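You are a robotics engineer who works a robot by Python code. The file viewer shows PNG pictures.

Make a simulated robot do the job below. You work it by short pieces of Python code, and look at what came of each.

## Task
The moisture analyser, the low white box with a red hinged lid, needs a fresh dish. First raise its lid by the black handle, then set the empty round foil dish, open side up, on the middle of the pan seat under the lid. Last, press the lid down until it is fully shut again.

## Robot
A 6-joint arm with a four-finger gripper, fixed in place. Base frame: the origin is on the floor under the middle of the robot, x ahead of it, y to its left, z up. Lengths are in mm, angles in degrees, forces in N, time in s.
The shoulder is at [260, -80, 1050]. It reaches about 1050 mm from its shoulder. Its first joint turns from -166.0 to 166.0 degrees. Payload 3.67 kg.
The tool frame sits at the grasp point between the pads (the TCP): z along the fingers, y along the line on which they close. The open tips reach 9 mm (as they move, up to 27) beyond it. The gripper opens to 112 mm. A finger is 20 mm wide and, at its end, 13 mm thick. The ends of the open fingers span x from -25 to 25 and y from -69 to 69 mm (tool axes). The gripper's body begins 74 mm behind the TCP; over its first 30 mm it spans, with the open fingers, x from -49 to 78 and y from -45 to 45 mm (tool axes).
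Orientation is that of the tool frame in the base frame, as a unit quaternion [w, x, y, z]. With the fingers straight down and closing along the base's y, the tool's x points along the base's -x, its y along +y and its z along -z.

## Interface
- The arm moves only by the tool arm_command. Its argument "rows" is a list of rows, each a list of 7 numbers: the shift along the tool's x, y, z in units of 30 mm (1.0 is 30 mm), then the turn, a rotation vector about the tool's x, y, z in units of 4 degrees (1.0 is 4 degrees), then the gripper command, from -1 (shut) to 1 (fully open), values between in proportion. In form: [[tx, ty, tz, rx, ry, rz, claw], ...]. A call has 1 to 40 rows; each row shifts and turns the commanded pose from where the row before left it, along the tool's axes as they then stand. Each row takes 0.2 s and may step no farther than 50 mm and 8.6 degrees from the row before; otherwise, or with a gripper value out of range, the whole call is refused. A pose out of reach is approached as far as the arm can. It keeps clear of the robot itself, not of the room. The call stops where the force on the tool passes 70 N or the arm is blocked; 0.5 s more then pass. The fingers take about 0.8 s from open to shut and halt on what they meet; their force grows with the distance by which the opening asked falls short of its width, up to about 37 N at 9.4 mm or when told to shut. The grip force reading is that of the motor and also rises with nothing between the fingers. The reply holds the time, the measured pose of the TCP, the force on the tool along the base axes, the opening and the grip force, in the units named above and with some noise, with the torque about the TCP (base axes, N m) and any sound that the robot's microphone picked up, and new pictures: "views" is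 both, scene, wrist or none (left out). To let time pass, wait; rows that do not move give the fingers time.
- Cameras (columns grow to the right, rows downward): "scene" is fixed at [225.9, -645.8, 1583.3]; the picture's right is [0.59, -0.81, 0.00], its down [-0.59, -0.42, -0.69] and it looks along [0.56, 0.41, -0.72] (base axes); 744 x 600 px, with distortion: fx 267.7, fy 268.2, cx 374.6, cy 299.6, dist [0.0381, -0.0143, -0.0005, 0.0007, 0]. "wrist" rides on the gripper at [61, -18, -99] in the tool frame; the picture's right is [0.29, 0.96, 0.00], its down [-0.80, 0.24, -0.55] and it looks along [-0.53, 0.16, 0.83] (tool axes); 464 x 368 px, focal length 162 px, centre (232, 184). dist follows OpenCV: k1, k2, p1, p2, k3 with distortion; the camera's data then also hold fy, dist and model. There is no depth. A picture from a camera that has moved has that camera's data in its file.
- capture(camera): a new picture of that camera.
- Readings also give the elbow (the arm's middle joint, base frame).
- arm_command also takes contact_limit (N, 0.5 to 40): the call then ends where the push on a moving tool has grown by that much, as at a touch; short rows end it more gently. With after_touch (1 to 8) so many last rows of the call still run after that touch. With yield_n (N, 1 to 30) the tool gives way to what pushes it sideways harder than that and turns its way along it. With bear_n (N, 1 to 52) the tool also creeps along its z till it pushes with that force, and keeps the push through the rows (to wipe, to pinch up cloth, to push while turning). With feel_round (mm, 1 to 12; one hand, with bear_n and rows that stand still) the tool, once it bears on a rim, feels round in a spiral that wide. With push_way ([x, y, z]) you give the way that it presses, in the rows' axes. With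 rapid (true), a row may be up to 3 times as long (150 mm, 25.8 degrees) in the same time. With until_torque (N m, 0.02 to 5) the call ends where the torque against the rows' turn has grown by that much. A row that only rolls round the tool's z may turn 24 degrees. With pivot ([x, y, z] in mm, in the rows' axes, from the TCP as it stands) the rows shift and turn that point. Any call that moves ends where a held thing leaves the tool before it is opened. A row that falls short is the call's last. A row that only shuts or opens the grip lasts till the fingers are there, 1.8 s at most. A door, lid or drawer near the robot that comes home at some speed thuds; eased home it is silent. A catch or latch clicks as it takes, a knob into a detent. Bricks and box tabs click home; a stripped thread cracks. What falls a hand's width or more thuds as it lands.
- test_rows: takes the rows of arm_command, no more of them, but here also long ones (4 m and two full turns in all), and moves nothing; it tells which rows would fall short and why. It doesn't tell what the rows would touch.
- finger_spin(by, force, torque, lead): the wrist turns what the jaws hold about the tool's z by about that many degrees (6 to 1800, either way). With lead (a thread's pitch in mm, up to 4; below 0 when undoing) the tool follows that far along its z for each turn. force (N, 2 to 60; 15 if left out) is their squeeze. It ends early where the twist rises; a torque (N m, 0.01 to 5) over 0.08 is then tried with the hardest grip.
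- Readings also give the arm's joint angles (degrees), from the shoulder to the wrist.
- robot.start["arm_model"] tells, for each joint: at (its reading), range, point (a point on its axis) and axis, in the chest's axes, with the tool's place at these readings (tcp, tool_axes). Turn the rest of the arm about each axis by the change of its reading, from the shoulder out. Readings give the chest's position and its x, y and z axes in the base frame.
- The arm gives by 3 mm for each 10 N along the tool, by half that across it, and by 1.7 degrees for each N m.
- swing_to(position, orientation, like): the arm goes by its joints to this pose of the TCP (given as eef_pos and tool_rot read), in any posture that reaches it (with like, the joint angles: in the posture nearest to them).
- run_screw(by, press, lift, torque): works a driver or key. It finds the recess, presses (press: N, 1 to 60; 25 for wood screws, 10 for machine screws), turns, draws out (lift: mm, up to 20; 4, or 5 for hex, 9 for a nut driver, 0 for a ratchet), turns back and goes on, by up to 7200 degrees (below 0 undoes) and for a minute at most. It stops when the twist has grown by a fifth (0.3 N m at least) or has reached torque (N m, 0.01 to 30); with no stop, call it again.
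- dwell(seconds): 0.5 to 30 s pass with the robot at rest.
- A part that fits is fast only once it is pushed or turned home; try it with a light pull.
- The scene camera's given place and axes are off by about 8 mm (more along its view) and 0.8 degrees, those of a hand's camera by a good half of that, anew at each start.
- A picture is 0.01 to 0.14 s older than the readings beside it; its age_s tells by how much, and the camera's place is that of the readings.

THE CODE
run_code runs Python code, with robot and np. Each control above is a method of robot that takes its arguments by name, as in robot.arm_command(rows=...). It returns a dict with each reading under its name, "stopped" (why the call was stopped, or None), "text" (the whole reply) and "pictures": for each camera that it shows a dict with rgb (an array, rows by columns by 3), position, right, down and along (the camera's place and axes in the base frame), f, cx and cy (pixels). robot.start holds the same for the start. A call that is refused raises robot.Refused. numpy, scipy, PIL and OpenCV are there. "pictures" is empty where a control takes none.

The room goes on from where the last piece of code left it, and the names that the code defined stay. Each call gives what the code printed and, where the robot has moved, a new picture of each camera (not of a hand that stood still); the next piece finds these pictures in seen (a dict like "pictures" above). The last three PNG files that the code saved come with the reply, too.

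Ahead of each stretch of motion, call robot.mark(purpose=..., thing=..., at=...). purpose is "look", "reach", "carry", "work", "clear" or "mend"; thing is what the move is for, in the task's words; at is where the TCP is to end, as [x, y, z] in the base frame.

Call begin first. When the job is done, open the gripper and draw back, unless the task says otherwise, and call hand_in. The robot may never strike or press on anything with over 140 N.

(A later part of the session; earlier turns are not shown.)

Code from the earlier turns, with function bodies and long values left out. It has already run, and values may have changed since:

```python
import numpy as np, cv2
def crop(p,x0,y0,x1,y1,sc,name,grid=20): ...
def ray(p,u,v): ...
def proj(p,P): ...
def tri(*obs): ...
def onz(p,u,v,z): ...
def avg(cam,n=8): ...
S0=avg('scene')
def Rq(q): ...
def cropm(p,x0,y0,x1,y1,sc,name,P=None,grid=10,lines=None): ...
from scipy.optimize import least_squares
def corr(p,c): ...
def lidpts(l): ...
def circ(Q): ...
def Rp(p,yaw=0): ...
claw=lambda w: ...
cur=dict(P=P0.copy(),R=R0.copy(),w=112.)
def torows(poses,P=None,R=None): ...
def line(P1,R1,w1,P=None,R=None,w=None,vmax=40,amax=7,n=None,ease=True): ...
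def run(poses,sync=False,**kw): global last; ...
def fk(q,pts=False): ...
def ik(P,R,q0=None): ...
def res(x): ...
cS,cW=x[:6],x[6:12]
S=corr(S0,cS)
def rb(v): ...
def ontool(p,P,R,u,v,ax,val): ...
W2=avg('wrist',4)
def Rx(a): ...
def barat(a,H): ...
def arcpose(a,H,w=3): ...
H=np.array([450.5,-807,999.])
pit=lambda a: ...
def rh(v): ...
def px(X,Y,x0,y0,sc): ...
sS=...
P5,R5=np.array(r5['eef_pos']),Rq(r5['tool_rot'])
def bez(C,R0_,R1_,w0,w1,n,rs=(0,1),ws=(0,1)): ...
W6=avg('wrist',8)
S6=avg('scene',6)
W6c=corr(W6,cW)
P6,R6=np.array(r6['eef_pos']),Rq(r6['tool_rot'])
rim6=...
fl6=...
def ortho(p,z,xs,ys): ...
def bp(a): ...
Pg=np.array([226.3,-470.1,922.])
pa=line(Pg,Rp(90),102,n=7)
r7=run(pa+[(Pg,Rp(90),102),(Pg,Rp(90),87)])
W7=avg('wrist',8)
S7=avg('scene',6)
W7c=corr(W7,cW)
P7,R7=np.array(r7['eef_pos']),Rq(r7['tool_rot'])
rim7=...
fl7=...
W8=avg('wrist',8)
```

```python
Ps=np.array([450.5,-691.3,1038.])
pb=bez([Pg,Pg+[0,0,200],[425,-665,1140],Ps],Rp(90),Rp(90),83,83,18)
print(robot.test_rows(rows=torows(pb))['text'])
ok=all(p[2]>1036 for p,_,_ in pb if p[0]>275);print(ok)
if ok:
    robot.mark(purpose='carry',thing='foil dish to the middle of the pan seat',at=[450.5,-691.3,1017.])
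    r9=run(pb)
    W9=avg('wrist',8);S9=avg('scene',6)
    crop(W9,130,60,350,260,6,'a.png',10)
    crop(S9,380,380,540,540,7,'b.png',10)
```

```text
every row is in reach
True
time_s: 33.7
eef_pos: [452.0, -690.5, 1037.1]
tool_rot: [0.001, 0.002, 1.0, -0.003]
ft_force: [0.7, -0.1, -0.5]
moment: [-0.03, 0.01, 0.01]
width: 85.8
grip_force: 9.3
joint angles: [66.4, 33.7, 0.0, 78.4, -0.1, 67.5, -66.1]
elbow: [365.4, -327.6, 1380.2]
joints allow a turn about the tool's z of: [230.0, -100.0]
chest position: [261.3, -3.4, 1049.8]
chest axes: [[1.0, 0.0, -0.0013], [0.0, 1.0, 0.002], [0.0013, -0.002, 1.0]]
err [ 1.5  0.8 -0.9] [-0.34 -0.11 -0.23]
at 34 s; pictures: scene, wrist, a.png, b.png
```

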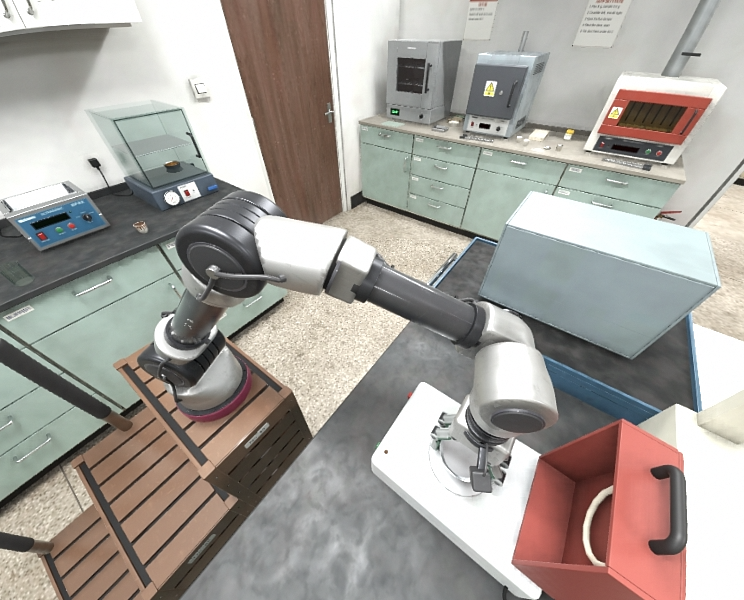

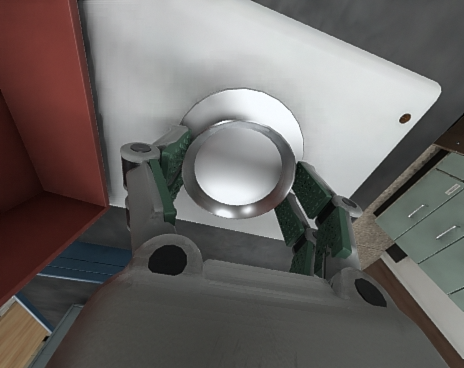

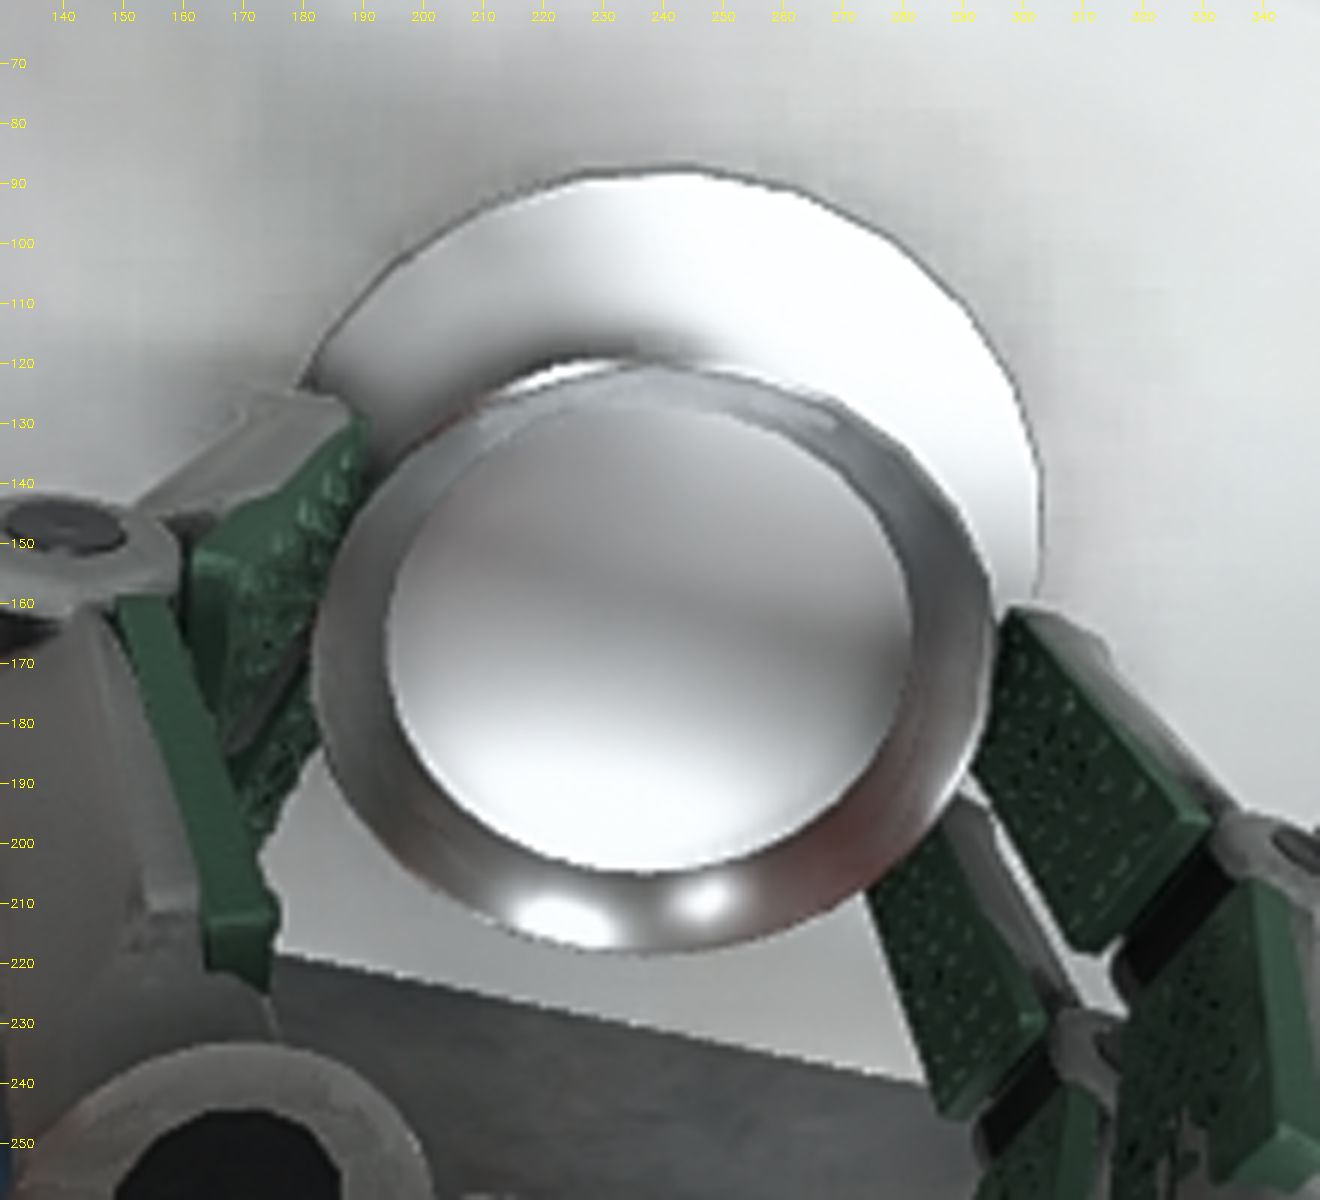

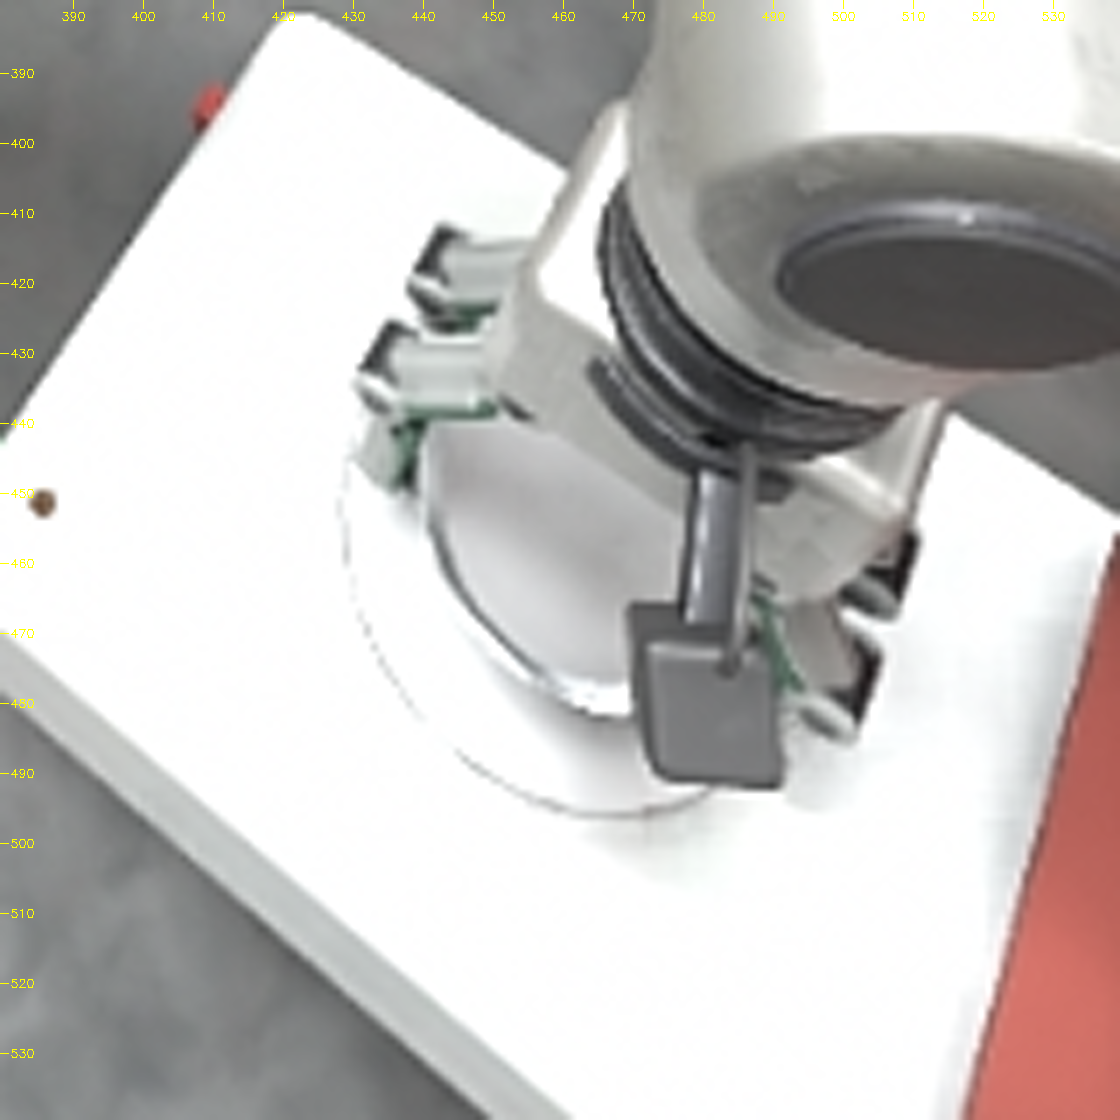

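```python
W9c=corr(W9,cW);P9,R9=np.array(r9['eef_pos']),Rq(r9['tool_rot'])
s9=[px(X,Y,130,60,6) for X,Y in [(320,357),(395,268),(485,212),(590,178),(690,171),(795,192),(890,240),(962,303),(1015,390),(1041,480),(1038,575)]]
rim9=[px(X,Y,130,60,6) for X,Y in [(640,355),(770,372),(870,419),(950,497),(988,580),(996,650),(976,755),(922,843),(840,906),(740,946),(640,955),(530,939),(440,893),(362,822),(320,730),(312,660),(332,565),(392,469),(470,405),(560,366)]]
for z in (995,998,1001): print('seat',z,circ(np.array([onz(W9c,*uv,z) for uv in s9])))
for z in (1026,1029,1032): print('dish',z,circ(np.array([onz(W9c,*uv,z) for uv in rim9])))
print('dot',onz(W9c,405,118.5,996.3))
```

```text
seat 995 (array([ 449.92, -689.12]), np.float64(59.44265513834246))
seat 998 (array([ 448.58, -689.63]), np.float64(58.16307968365852))
seat 1001 (array([ 447.24, -690.13]), np.float64(56.88350422897194))
dish 1026 (array([ 450.47, -689.84]), np.float64(44.28267267900225))
dish 1029 (array([ 448.73, -690.47]), np.float64(43.0567410311478))
dish 1032 (array([ 446.99, -691.1 ]), np.float64(41.83080938328979))
dot [ 375.31 -573.15  996.3 ]
at 34 s; pictures: none, as the robot has not moved
```

```python
Pe=Ps+[0,0.3,-26]
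robot.mark(purpose='carry',thing='foil dish to the middle of the pan seat',at=[451.,-690.5,1016.])
r10=run(line(Pe,Rp(90),83,n=10,ease=False),contact_limit=2.5)
W10=avg('wrist',8)
crop(W10,130,60,350,260,6,'a.png',10)
```

```text
time_s: 35.9
eef_pos: [450.5, -689.6, 1023.6]
tool_rot: [0.001, 0.002, 1.0, -0.003]
ft_force: [0.1, 0.3, -0.3]
moment: [-0.04, 0.04, 0.01]
width: 85.8
grip_force: 8.9
joint angles: [66.4, 34.3, 0.0, 79.5, -0.1, 65.8, -66.2]
elbow: [369.8, -332.0, 1376.8]
joints allow a turn about the tool's z of: [230.0, -100.0]
chest position: [261.3, -3.4, 1049.8]
chest axes: [[1.0, 0.0, -0.0013], [0.0, 1.0, 0.002], [0.0013, -0.002, 1.0]]
stopped in row 8: the force on the tool changed by as much as was asked; the commanded pose now lies on the row's line, as far along as the tool got
err [ 0.   1.4 11.6] [-0.34 -0.11 -0.23]
at 36 s; pictures: scene, wrist, a.png
```

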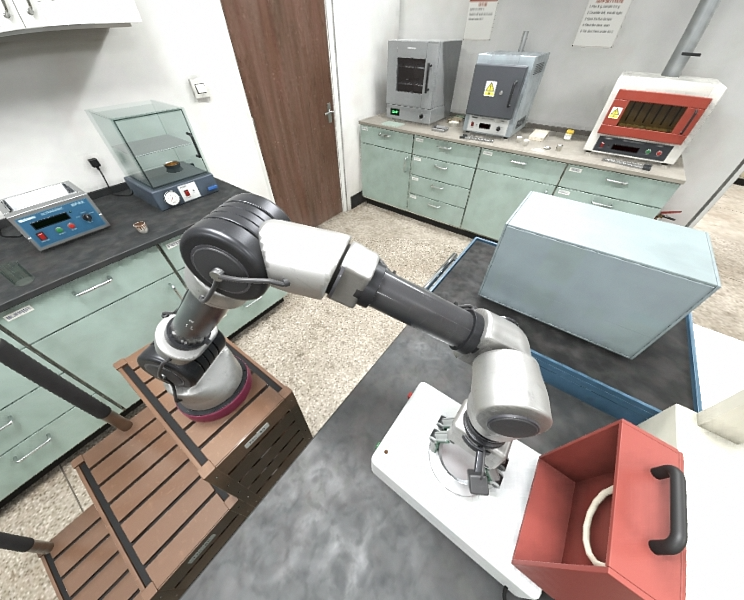

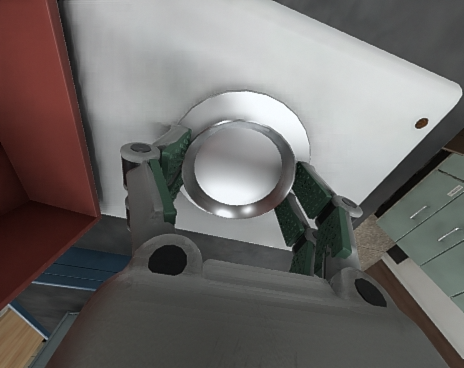

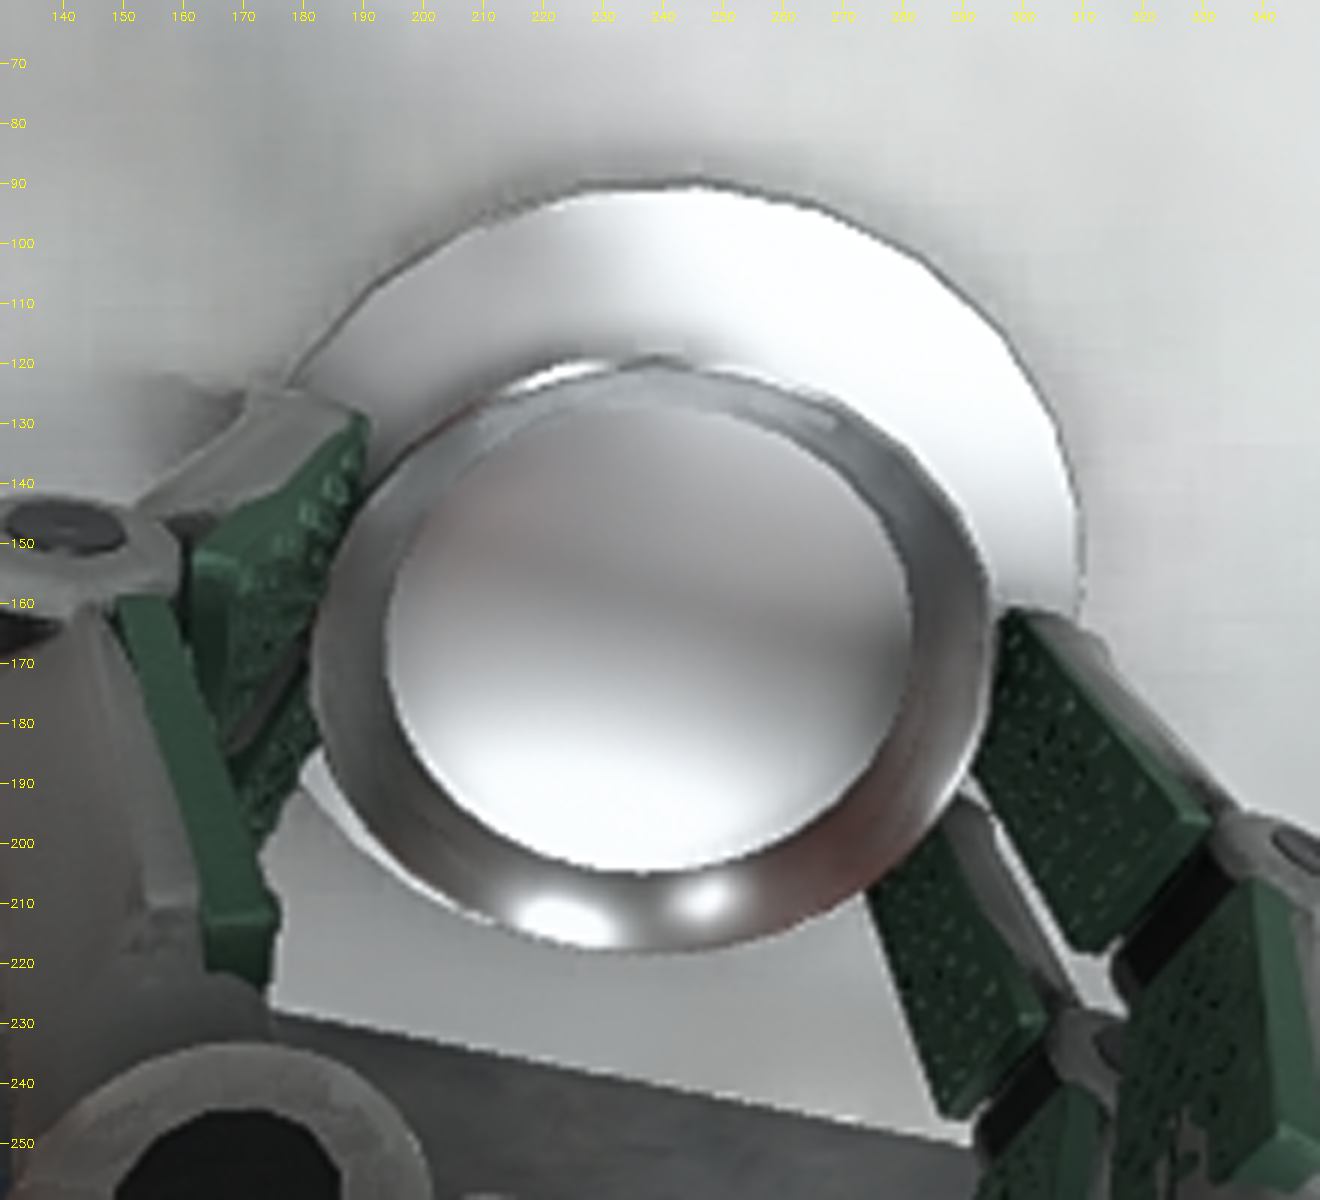

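```python
W10c=corr(W10,cW);P10,R10=np.array(r10['eef_pos']),Rq(r10['tool_rot'])
s10=[px(X,Y,130,60,6) for X,Y in [(300,370),(375,290),(470,228),(590,188),(700,184),(815,208),(920,260),(1000,333),(1055,425),(1081,520),(1080,605),(308,795),(365,855),(440,903)]]
for z in (995,998,1001): print('seat',z,circ(np.array([onz(W10c,*uv,z) for uv in s10])),'dish',circ(np.array([onz(W10c,*uv,z+12) for uv in rim9])))
# open handle now, from the scene camera
print('bar',P5+16*R5[:,2], np.abs(S6['rgb'][470:590,600:690].astype(int)-S9['rgb'][470:590,600:690]).mean())
q=last['joint angles']
for p in (50,55,60): print(p,ik(np.array([450.4,-868.7,1233.4])-16*Rp(p)[:,2],Rp(p),q))
```

```text
seat 995 (array([ 452.48, -689.22]), np.float64(60.250918571621845)) dish (array([ 454.46, -689.29]), np.float64(46.23654384728109))
seat 998 (array([ 450.96, -689.8 ]), np.float64(58.80674535388935)) dish (array([ 452.72, -689.93]), np.float64(45.0107608747698))
seat 1001 (array([ 449.43, -690.37]), np.float64(57.36257213616631)) dish (array([ 450.99, -690.56]), np.float64(43.7849779022634))
bar [ 450.23 -868.71 1233.37] 8.074228395061729
50 [ 67.3   34.75   0.    57.01 -18.38  52.03 -60.7 ]
55 [ 67.76  39.08   0.    46.59 -14.25  62.2  -64.75]
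60 [ 68.27  45.66   0.    31.87 -11.11  74.62 -68.  ]
at 36 s; pictures: none, as the robot has not moved
```

```python
BARO=np.array([450.4,-868.7,1233.4])
Ph=BARO-62*Rp(50)[:,2]
pb=bez([P10,P10+[0,0,190],Ph-95*Rp(50)[:,2],Ph],R10,Rp(50),100,24,16,rs=(.1,.9),ws=(.12,.7))
print(robot.test_rows(rows=torows(pb))['text'])
for p,R,w in pb: print(p,p+R@[0,-w/2-13,27],p+R@[0,w/2+13,27],round(w))
robot.mark(purpose='clear',thing='foil dish on the pan seat',at=[float(v) for v in P10])
run([(P10,R10,100)],views='none')
robot.mark(purpose='reach',thing='black handle of the lid',at=[float(v) for v in BARO-16*Rp(50)[:,2]])
r11=run(pb)
W11=avg('wrist',8);S11=avg('scene',8)
crop(W11,180,40,464,280,5,'a.png',10)
crop(S11,380,380,540,540,7,'b.png',10)
```

```text
every row is in reach
[ 450.5  -689.61 1027.59] [ 450.3  -752.77 1000.96] [ 450.81 -626.78 1000.21] 100
[ 450.5  -689.77 1038.85] [ 450.3  -752.93 1012.23] [ 450.81 -626.93 1011.47] 100
[ 450.5  -690.38 1056.34] [ 450.3  -753.54 1029.72] [ 450.81 -627.54 1028.97] 100
[ 450.5  -691.86 1079.  ] [ 450.32 -753.86 1055.35] [ 450.77 -632.8  1048.73] 95
[ 450.49 -694.62 1105.72] [ 450.34 -753.12 1085.59] [ 450.73 -642.59 1072.24] 85
[ 450.49 -699.09 1135.36] [ 450.37 -753.48 1118.49] [ 450.67 -655.08 1099.24] 74
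[ 450.48 -705.62 1166.75] [ 450.39 -755.46 1152.59] [ 450.62 -670.27 1128.89] 62
[ 450.47 -714.52 1198.63] [ 450.41 -759.6  1186.42] [ 450.57 -688.07 1160.15] 50
[ 450.46 -726.07 1229.64] [ 450.42 -766.44 1218.54] [ 450.53 -708.35 1191.71] 38
[ 450.45 -740.59 1258.2 ] [ 450.42 -776.53 1247.4 ] [ 450.48 -731.04 1221.9 ] 26
[ 450.43 -758.52 1282.16] [ 450.42 -794.26 1273.41] [ 450.45 -752.55 1245.85] 24
[ 450.42 -780.2  1297.68] [ 450.41 -816.44 1291.29] [ 450.43 -776.62 1261.06] 24
[ 450.41 -802.45 1299.39] [ 450.41 -838.96 1294.78] [ 450.41 -800.66 1262.64] 24
[ 450.4  -817.95 1291.53] [ 450.4  -854.46 1286.91] [ 450.4  -816.16 1254.78] 24
[ 450.4  -826.22 1283.89] [ 450.4  -862.72 1279.27] [ 450.4  -824.42 1247.14] 24
[ 450.4  -828.85 1280.89] [ 450.4  -865.35 1276.28] [ 450.4  -827.05 1244.14] 24
time_s: 36.6
eef_pos: [451.0, -689.9, 1023.7]
tool_rot: [0.001, 0.002, 1.0, -0.002]
ft_force: [-0.2, -1.0, -0.5]
mean force: [0.0, -0.17, 0.14]
moment: [-0.01, 0.0, -0.01]
width: 100.1
grip_force: 0.0
joint angles: [66.4, 34.4, 0.0, 79.4, -0.1, 65.9, -66.1]
elbow: [370.8, -328.6, 1377.9]
joints allow a turn about the tool's z of: [230.0, -100.0]
chest position: [261.3, -3.4, 1049.8]
chest axes: [[1.0, 0.0, -0.0013], [0.0, 1.0, 0.002], [0.0013, -0.002, 1.0]]
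err [ 0.5 -0.3  0.1] [ 0.11 -0.    0.  ]
time_s: 40.3
eef_pos: [452.0, -830.5, 1280.9]
tool_rot: [-0.002, -0.002, 0.94, -0.341]
ft_force: [-0.5, -0.2, 0.9]
moment: [0.01, -0.01, 0.01]
width: 23.9
grip_force: 0.1
joint angles: [66.3, 30.3, 0.0, 58.5, -18.3, 55.1, -60.8]
elbow: [359.4, -308.2, 1396.6]
joints allow a turn about the tool's z of: [230.0, -110.0]
chest position: [261.3, -3.4, 1049.8]
chest axes: [[1.0, 0.0, -0.0013], [0.0, 1.0, 0.002], [0.0013, -0.002, 1.0]]
err [ 1.6  -1.65  0.01] [0.12 0.29 0.14]
at 40 s; pictures: scene, wrist, a.png, b.png
```

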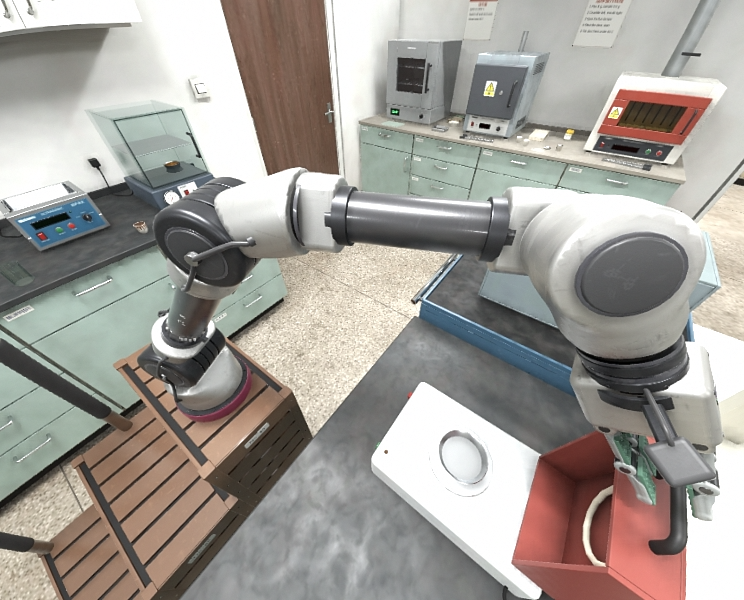

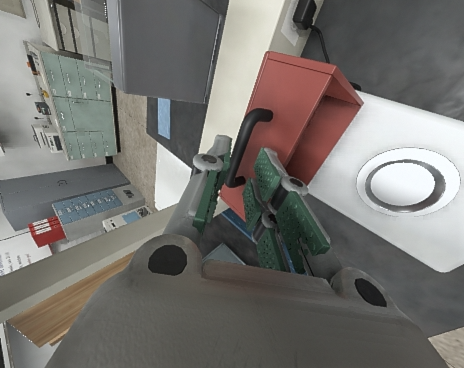

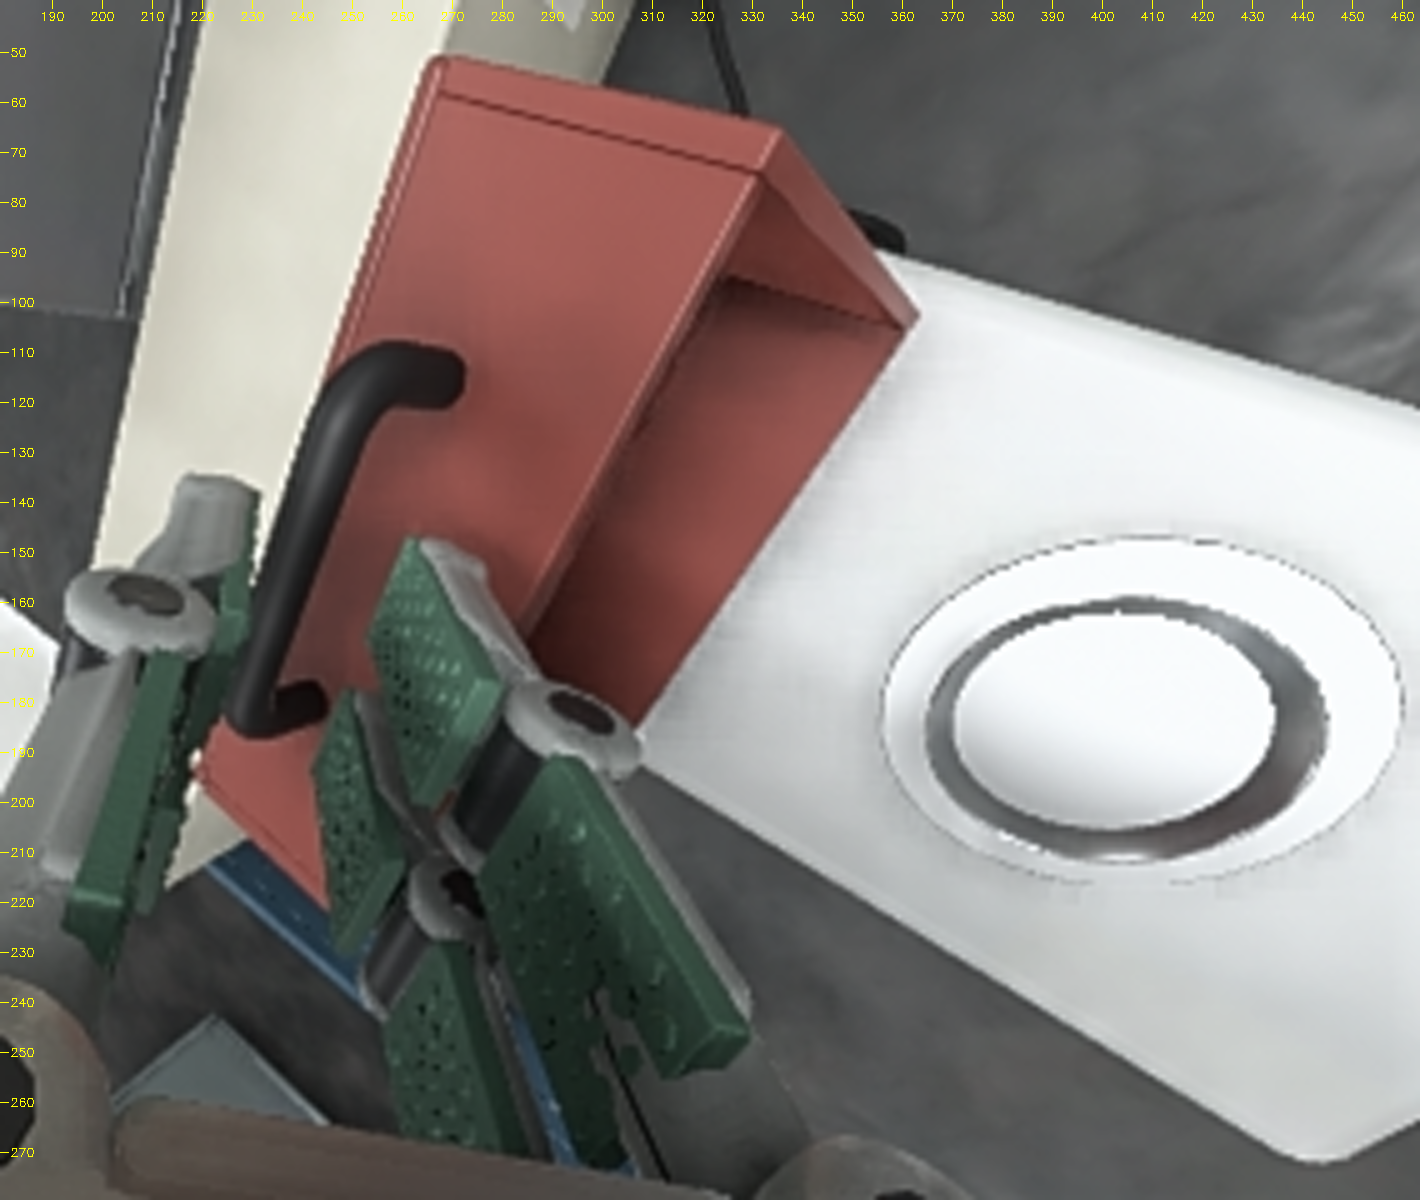

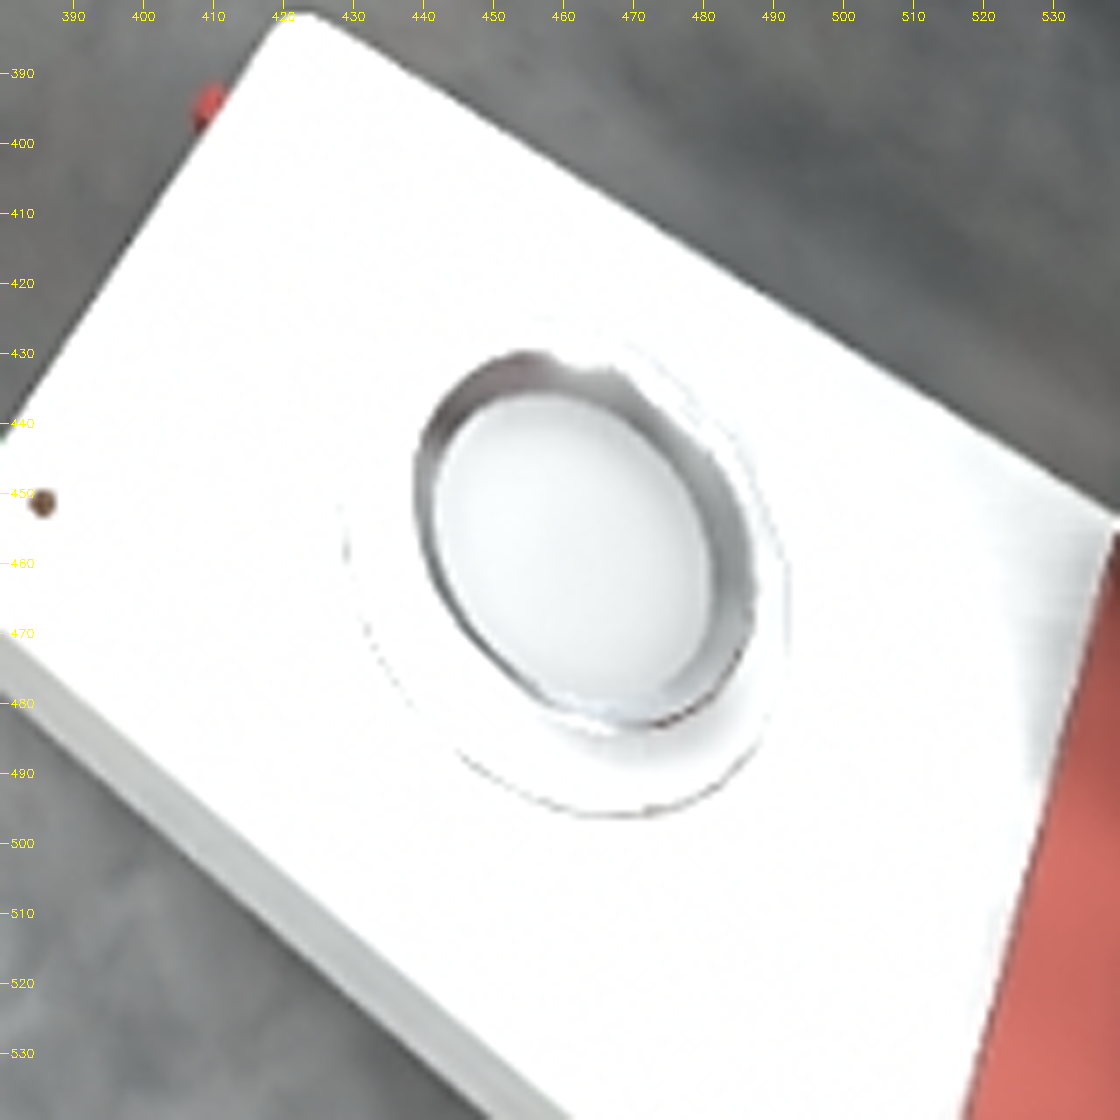

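```python
W11c=corr(W11,cW);P11,R11=np.array(r11['eef_pos']),Rq(r11['tool_rot'])
f=lambda L_:[px(X,Y,180,40,5) for X,Y in L_]
seat11=f([(1150,535),(1050,552),(950,606),(882,715),(920,810),(1000,863),(1090,882),(1200,880),(1300,846),(1375,780),(1403,700),(1370,622),(1280,560)])
fl11=f([(1120,613),(1020,640),(954,720),(1000,798),(1100,828),(1210,800),(1277,715),(1230,642)])
fS=[px(X,Y,380,380,7) for X,Y in [(545,393),(470,420),(433,510),(455,600),(520,675),(690,665),(712,580),(680,480),(615,415)]]
print('wrist seat',circ(np.array([onz(W11c,*uv,999) for uv in seat11])),'dish floor',circ(np.array([onz(W11c,*uv,1001) for uv in fl11])))
print('scene seat',circ(np.array([onz(S,*uv,999) for uv in sS])),'dish floor',circ(np.array([onz(S,*uv,1001) for uv in fS])))
print(proj(W11c,[BARO+[dx,0,0] for dx in(-25,0,25)]), f([(325,460),(290,560),(258,665)]))
```

```text
wrist seat (array([ 450.81, -693.75]), np.float64(59.02085816538749)) dish floor (array([ 452.04, -694.46]), np.float64(36.60646240767659))
scene seat (array([ 451.23, -690.38]), np.float64(59.83125827866104)) dish floor (array([ 452.42, -691.81]), np.float64(37.074304162173775))
[[247.76 127.88]
 [239.4  151.69]
 [232.27 171.98]] [(244.5, 131.5), (237.5, 151.5), (231.1, 172.5)]
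at 40 s; pictures: none, as the robot has not moved
```

```python
cur.update(P=P11.copy(),R=R11.copy())
Pg2=BARO-16*Rp(50)[:,2]+[0,-.5,.5]
robot.mark(purpose='reach',thing='black handle of the lid',at=[float(v) for v in Pg2])
r12=run(line(Pg2,Rp(50),24,n=5)+[(Pg2,Rp(50),24),(Pg2,Rp(50),3)],views='none')
if 9<r12['width']<14 and not r12['stopped'] and np.linalg.norm(r12['ft_force'])<15:
    pit=lambda a: np.interp(a,[0,40,96.3],[42,50,50])
    t=np.arange(1,23)/22;t=3*t*t-2*t**3
    pa=[arcpose(a,H) for a in 96.3+t*(5-96.3)]
    tr=robot.test_rows(rows=torows(pa))['text'];print(tr)
    if 'every row' in tr:
        robot.mark(purpose='work',thing='lid, pressed down shut',at=[float(v) for v in arcpose(0,H)[0]])
        r13=run(pa)
```

```text
time_s: 42.3
eef_pos: [450.2, -859.1, 1244.8]
tool_rot: [0.002, 0.004, 0.94, -0.342]
ft_force: [1.1, -0.8, 3.1]
mean force: [0.53, -0.73, 1.72]
moment: [-0.04, -0.22, -0.27]
width: 11.8
grip_force: 33.3
joint angles: [67.4, 34.0, 0.0, 57.6, -18.2, 51.7, -60.4]
elbow: [363.9, -326.7, 1377.2]
joints allow a turn about the tool's z of: [230.0, -110.0]
chest position: [261.3, -3.5, 1049.8]
chest axes: [[1.0, 0.0, -0.0013], [0.0, 1.0, 0.0021], [0.0013, -0.0021, 1.0]]
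err [-0.2  -0.18 -1.36] [ 0.01 -0.37 -0.35]
every row is in reach
time_s: 47.0
eef_pos: [451.5, -558.7, 1065.7]
tool_rot: [-0.003, -0.004, 0.916, -0.401]
ft_force: [-2.8, -3.0, 1.0]
moment: [-0.29, 0.38, 0.02]
width: 11.8
grip_force: 34.4
joint angles: [61.9, 1.9, 0.0, 142.5, -110.7, 21.9, 41.6]
elbow: [286.3, -128.8, 1470.6]
joints allow a turn about the tool's z of: [130.0, -210.0]
chest position: [262.4, -1.1, 1048.7]
chest axes: [[1.0, 0.0, -0.0011], [0.0, 1.0, 0.0013], [0.0011, -0.0013, 1.0]]
err [ 1.    1.1  -0.45] [-0.29  0.5   0.28]
at 47 s; pictures: scene, wrist
```

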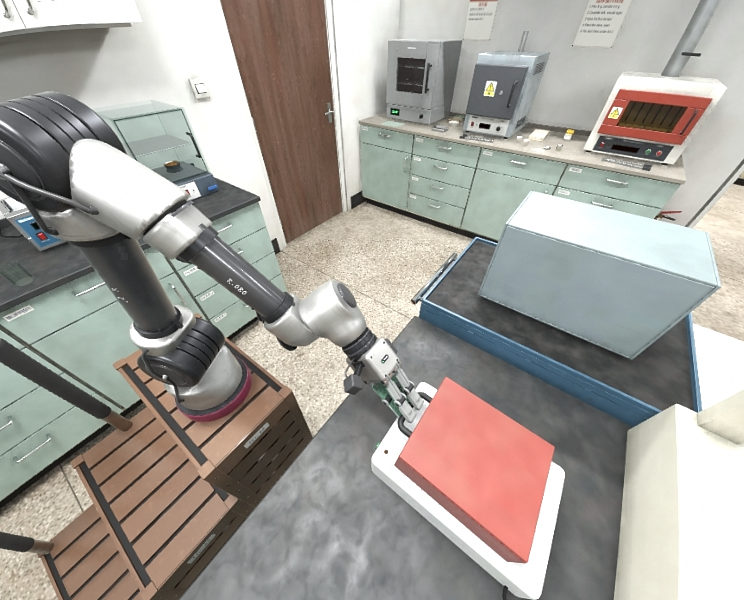

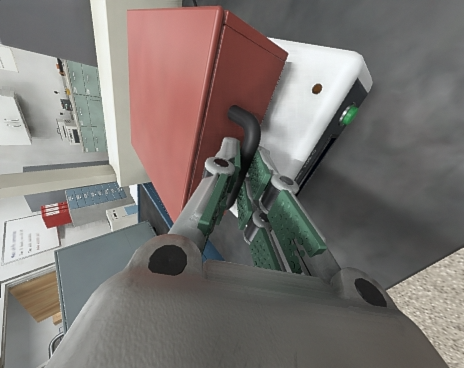

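```python
pa=[arcpose(a,H) for a in (4,3,2,1.3,.7,.2,-.2,-.6,-1.0)]
pa=[(p+[-.7,0,0],R,w) for p,R,w in pa]
robot.mark(purpose='work',thing='lid, pressed down shut',at=[float(v) for v in arcpose(0,H)[0]])
r14=run(pa,contact_limit=20)
W14=avg('wrist',6);S14=avg('scene',6)
crop(W14,180,0,400,200,6,'a.png',10);crop(W2,180,0,400,200,6,'b.png',10)
crop(S14,350,360,590,600,4,'c.png')
```

```text
time_s: 49.0
eef_pos: [451.2, -555.2, 1046.2]
tool_rot: [-0.001, -0.005, 0.911, -0.413]
ft_force: [-0.2, -4.6, 15.1]
moment: [-0.19, 0.15, 0.32]
width: 11.8
grip_force: 34.2
joint angles: [63.6, 3.9, 0.0, 144.2, -123.9, 23.7, 53.8]
elbow: [290.1, -138.2, 1469.8]
joints allow a turn about the tool's z of: [120.0, -220.0]
chest position: [262.4, -0.7, 1048.7]
chest axes: [[1.0, 0.0, -0.001], [0.0, 1.0, 0.0008], [0.001, -0.0008, 1.0]]
err [ 1.4  -0.17  5.18] [-0.77  0.34  0.48]
at 49 s; pictures: scene, wrist, a.png, b.png, c.png
```

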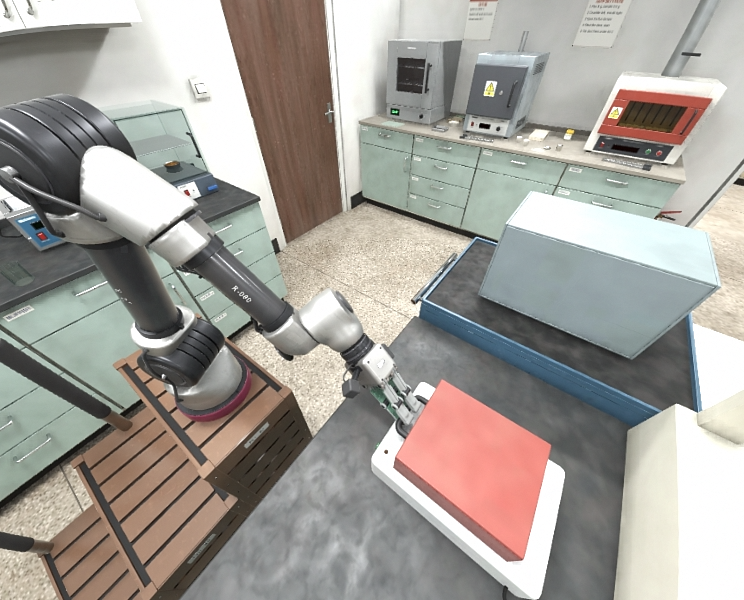

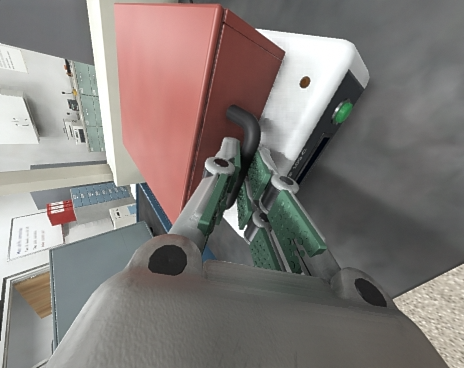

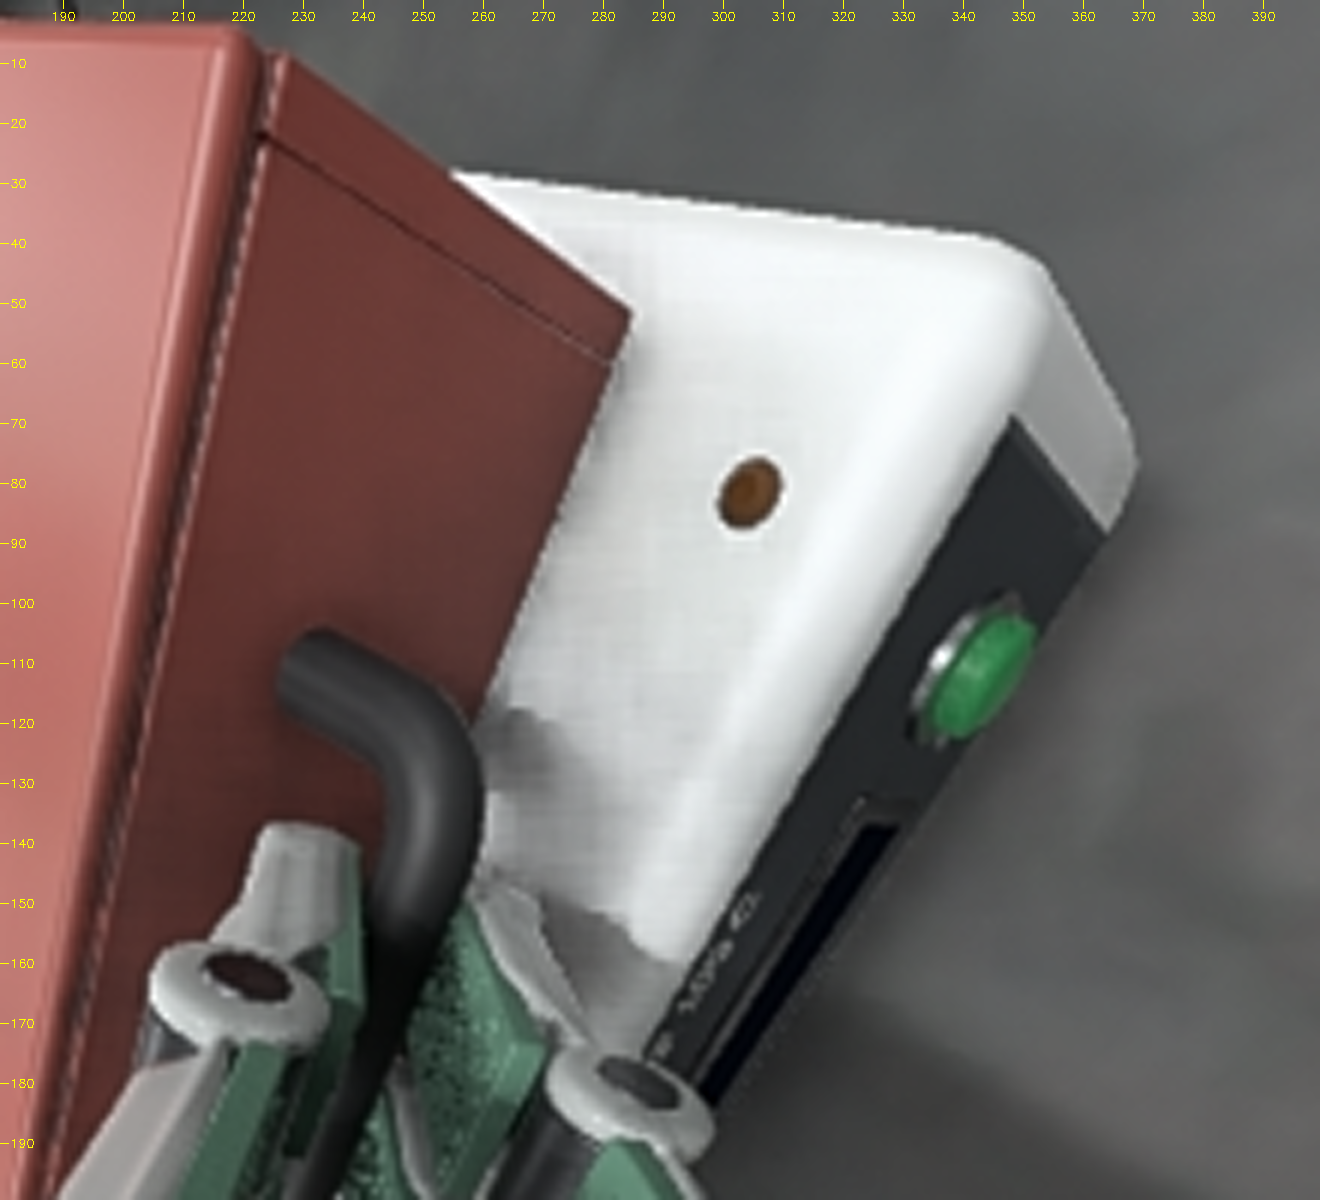

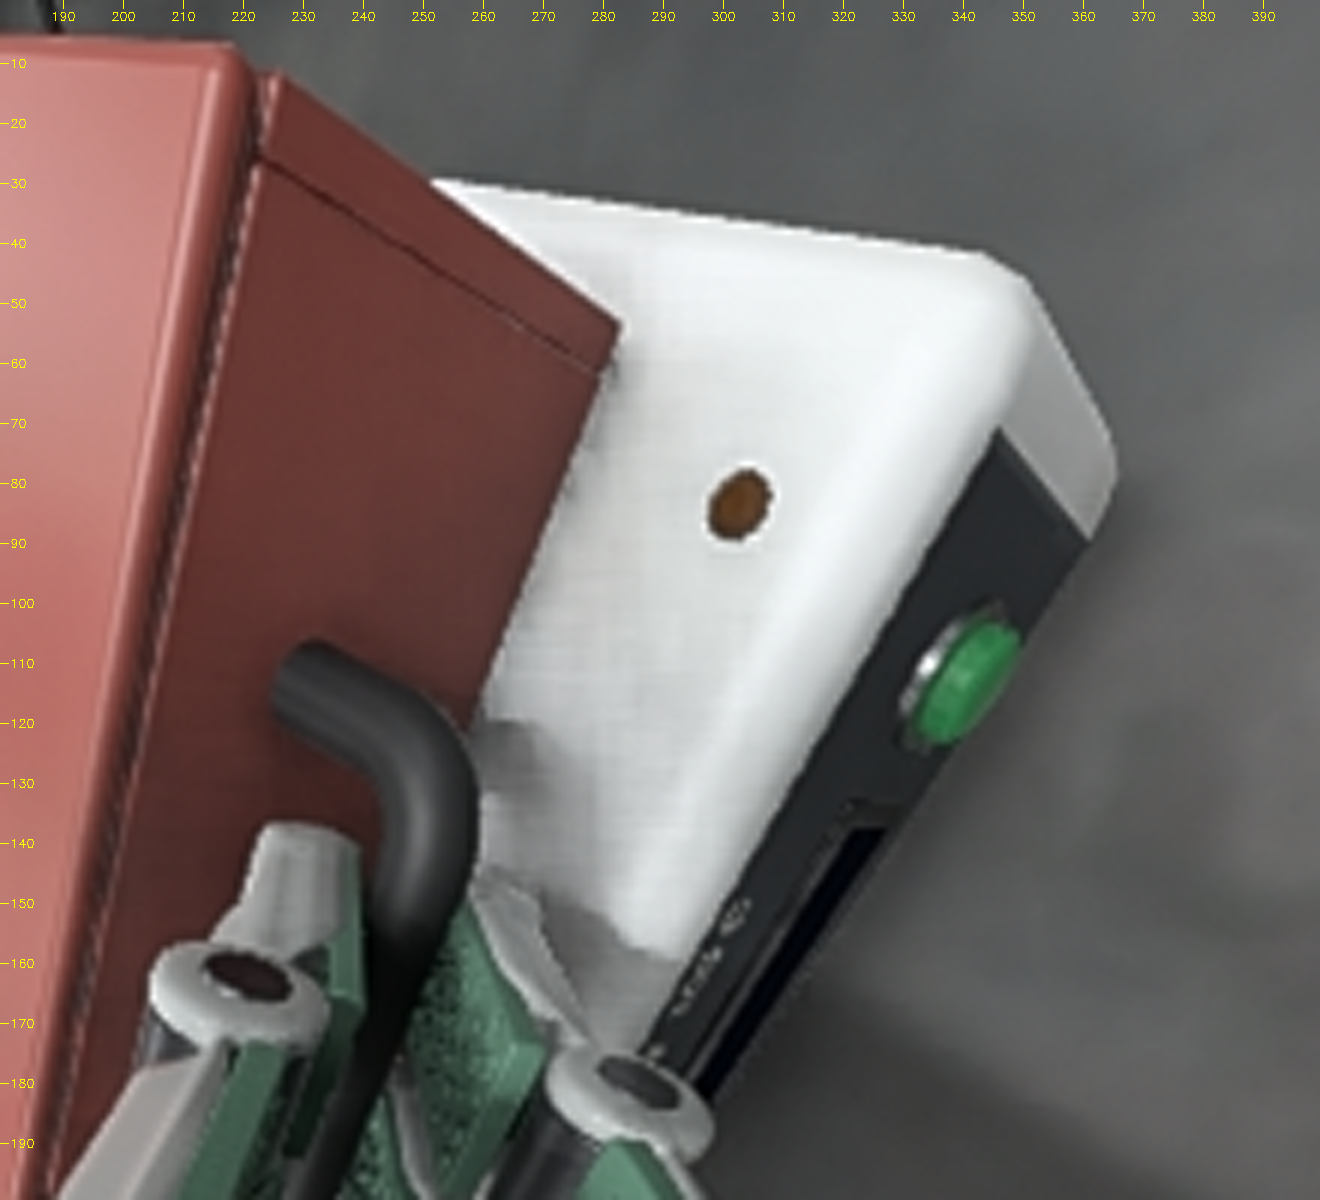

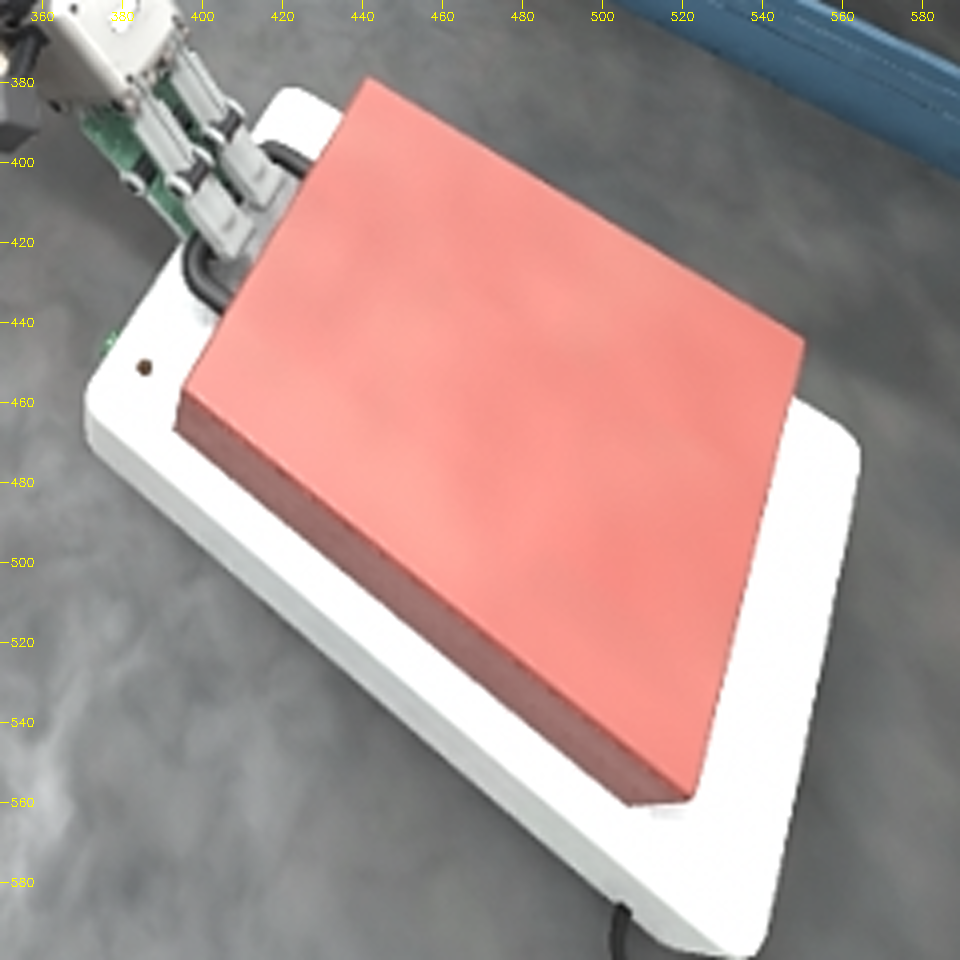

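```python
Pr=arcpose(0,H)[0]+[-.7,0,-.5]
Pz=np.array([448,-490,1160.])
pb=bez([Pr,Pr-55*Rp(43)[:,2],[448,-500,1105],Pz],Rp(42),Rp(58),24,112,9,rs=(.05,1),ws=(.25,1))
tr=robot.test_rows(rows=torows([(Pr,Rp(42),24)]+pb))['text'];print(tr)
if 'every row' in tr:
    robot.mark(purpose='clear',thing='black handle of the shut lid',at=[float(v) for v in Pz])
    r15=run([(Pr,Rp(42),3),(Pr,Rp(42),24)]+pb)
    W15=avg('wrist',6);S15=avg('scene',8)
    def red(p):
        a=p['rgb'][360:600,380:590].astype(float);return (a[...,0]-a[...,1])>28
    m0,m1=red(S0),red(S15);print(m0.sum(),m1.sum(),(m0^m1).sum(),np.argwhere(m0).mean(0),np.argwhere(m1).mean(0))
    crop(S15,350,360,590,600,4,'c.png')
```

```text
every row is in reach
time_s: 52.1
eef_pos: [448.1, -489.1, 1158.4]
tool_rot: [0.002, 0.0, 0.962, -0.274]
ft_force: [0.1, 0.0, -0.4]
moment: [-0.01, 0.01, -0.02]
width: 111.9
grip_force: 0.1
joint angles: [47.0, -9.9, 0.0, 128.7, -32.7, 41.3, -25.9]
elbow: [238.4, -55.4, 1476.0]
joints allow a turn about the tool's z of: [190.0, -140.0]
chest position: [262.5, -0.7, 1048.6]
chest axes: [[1.0, 0.0001, -0.0012], [-0.0001, 1.0, 0.0009], [0.0012, -0.0009, 1.0]]
err [ 0.1  0.9 -1.6] [ 0.2  -0.22  0.06]
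16412 16419 17 [107.29  96.63] [107.29  96.64]
at 52 s; pictures: scene, wrist, c.png
```

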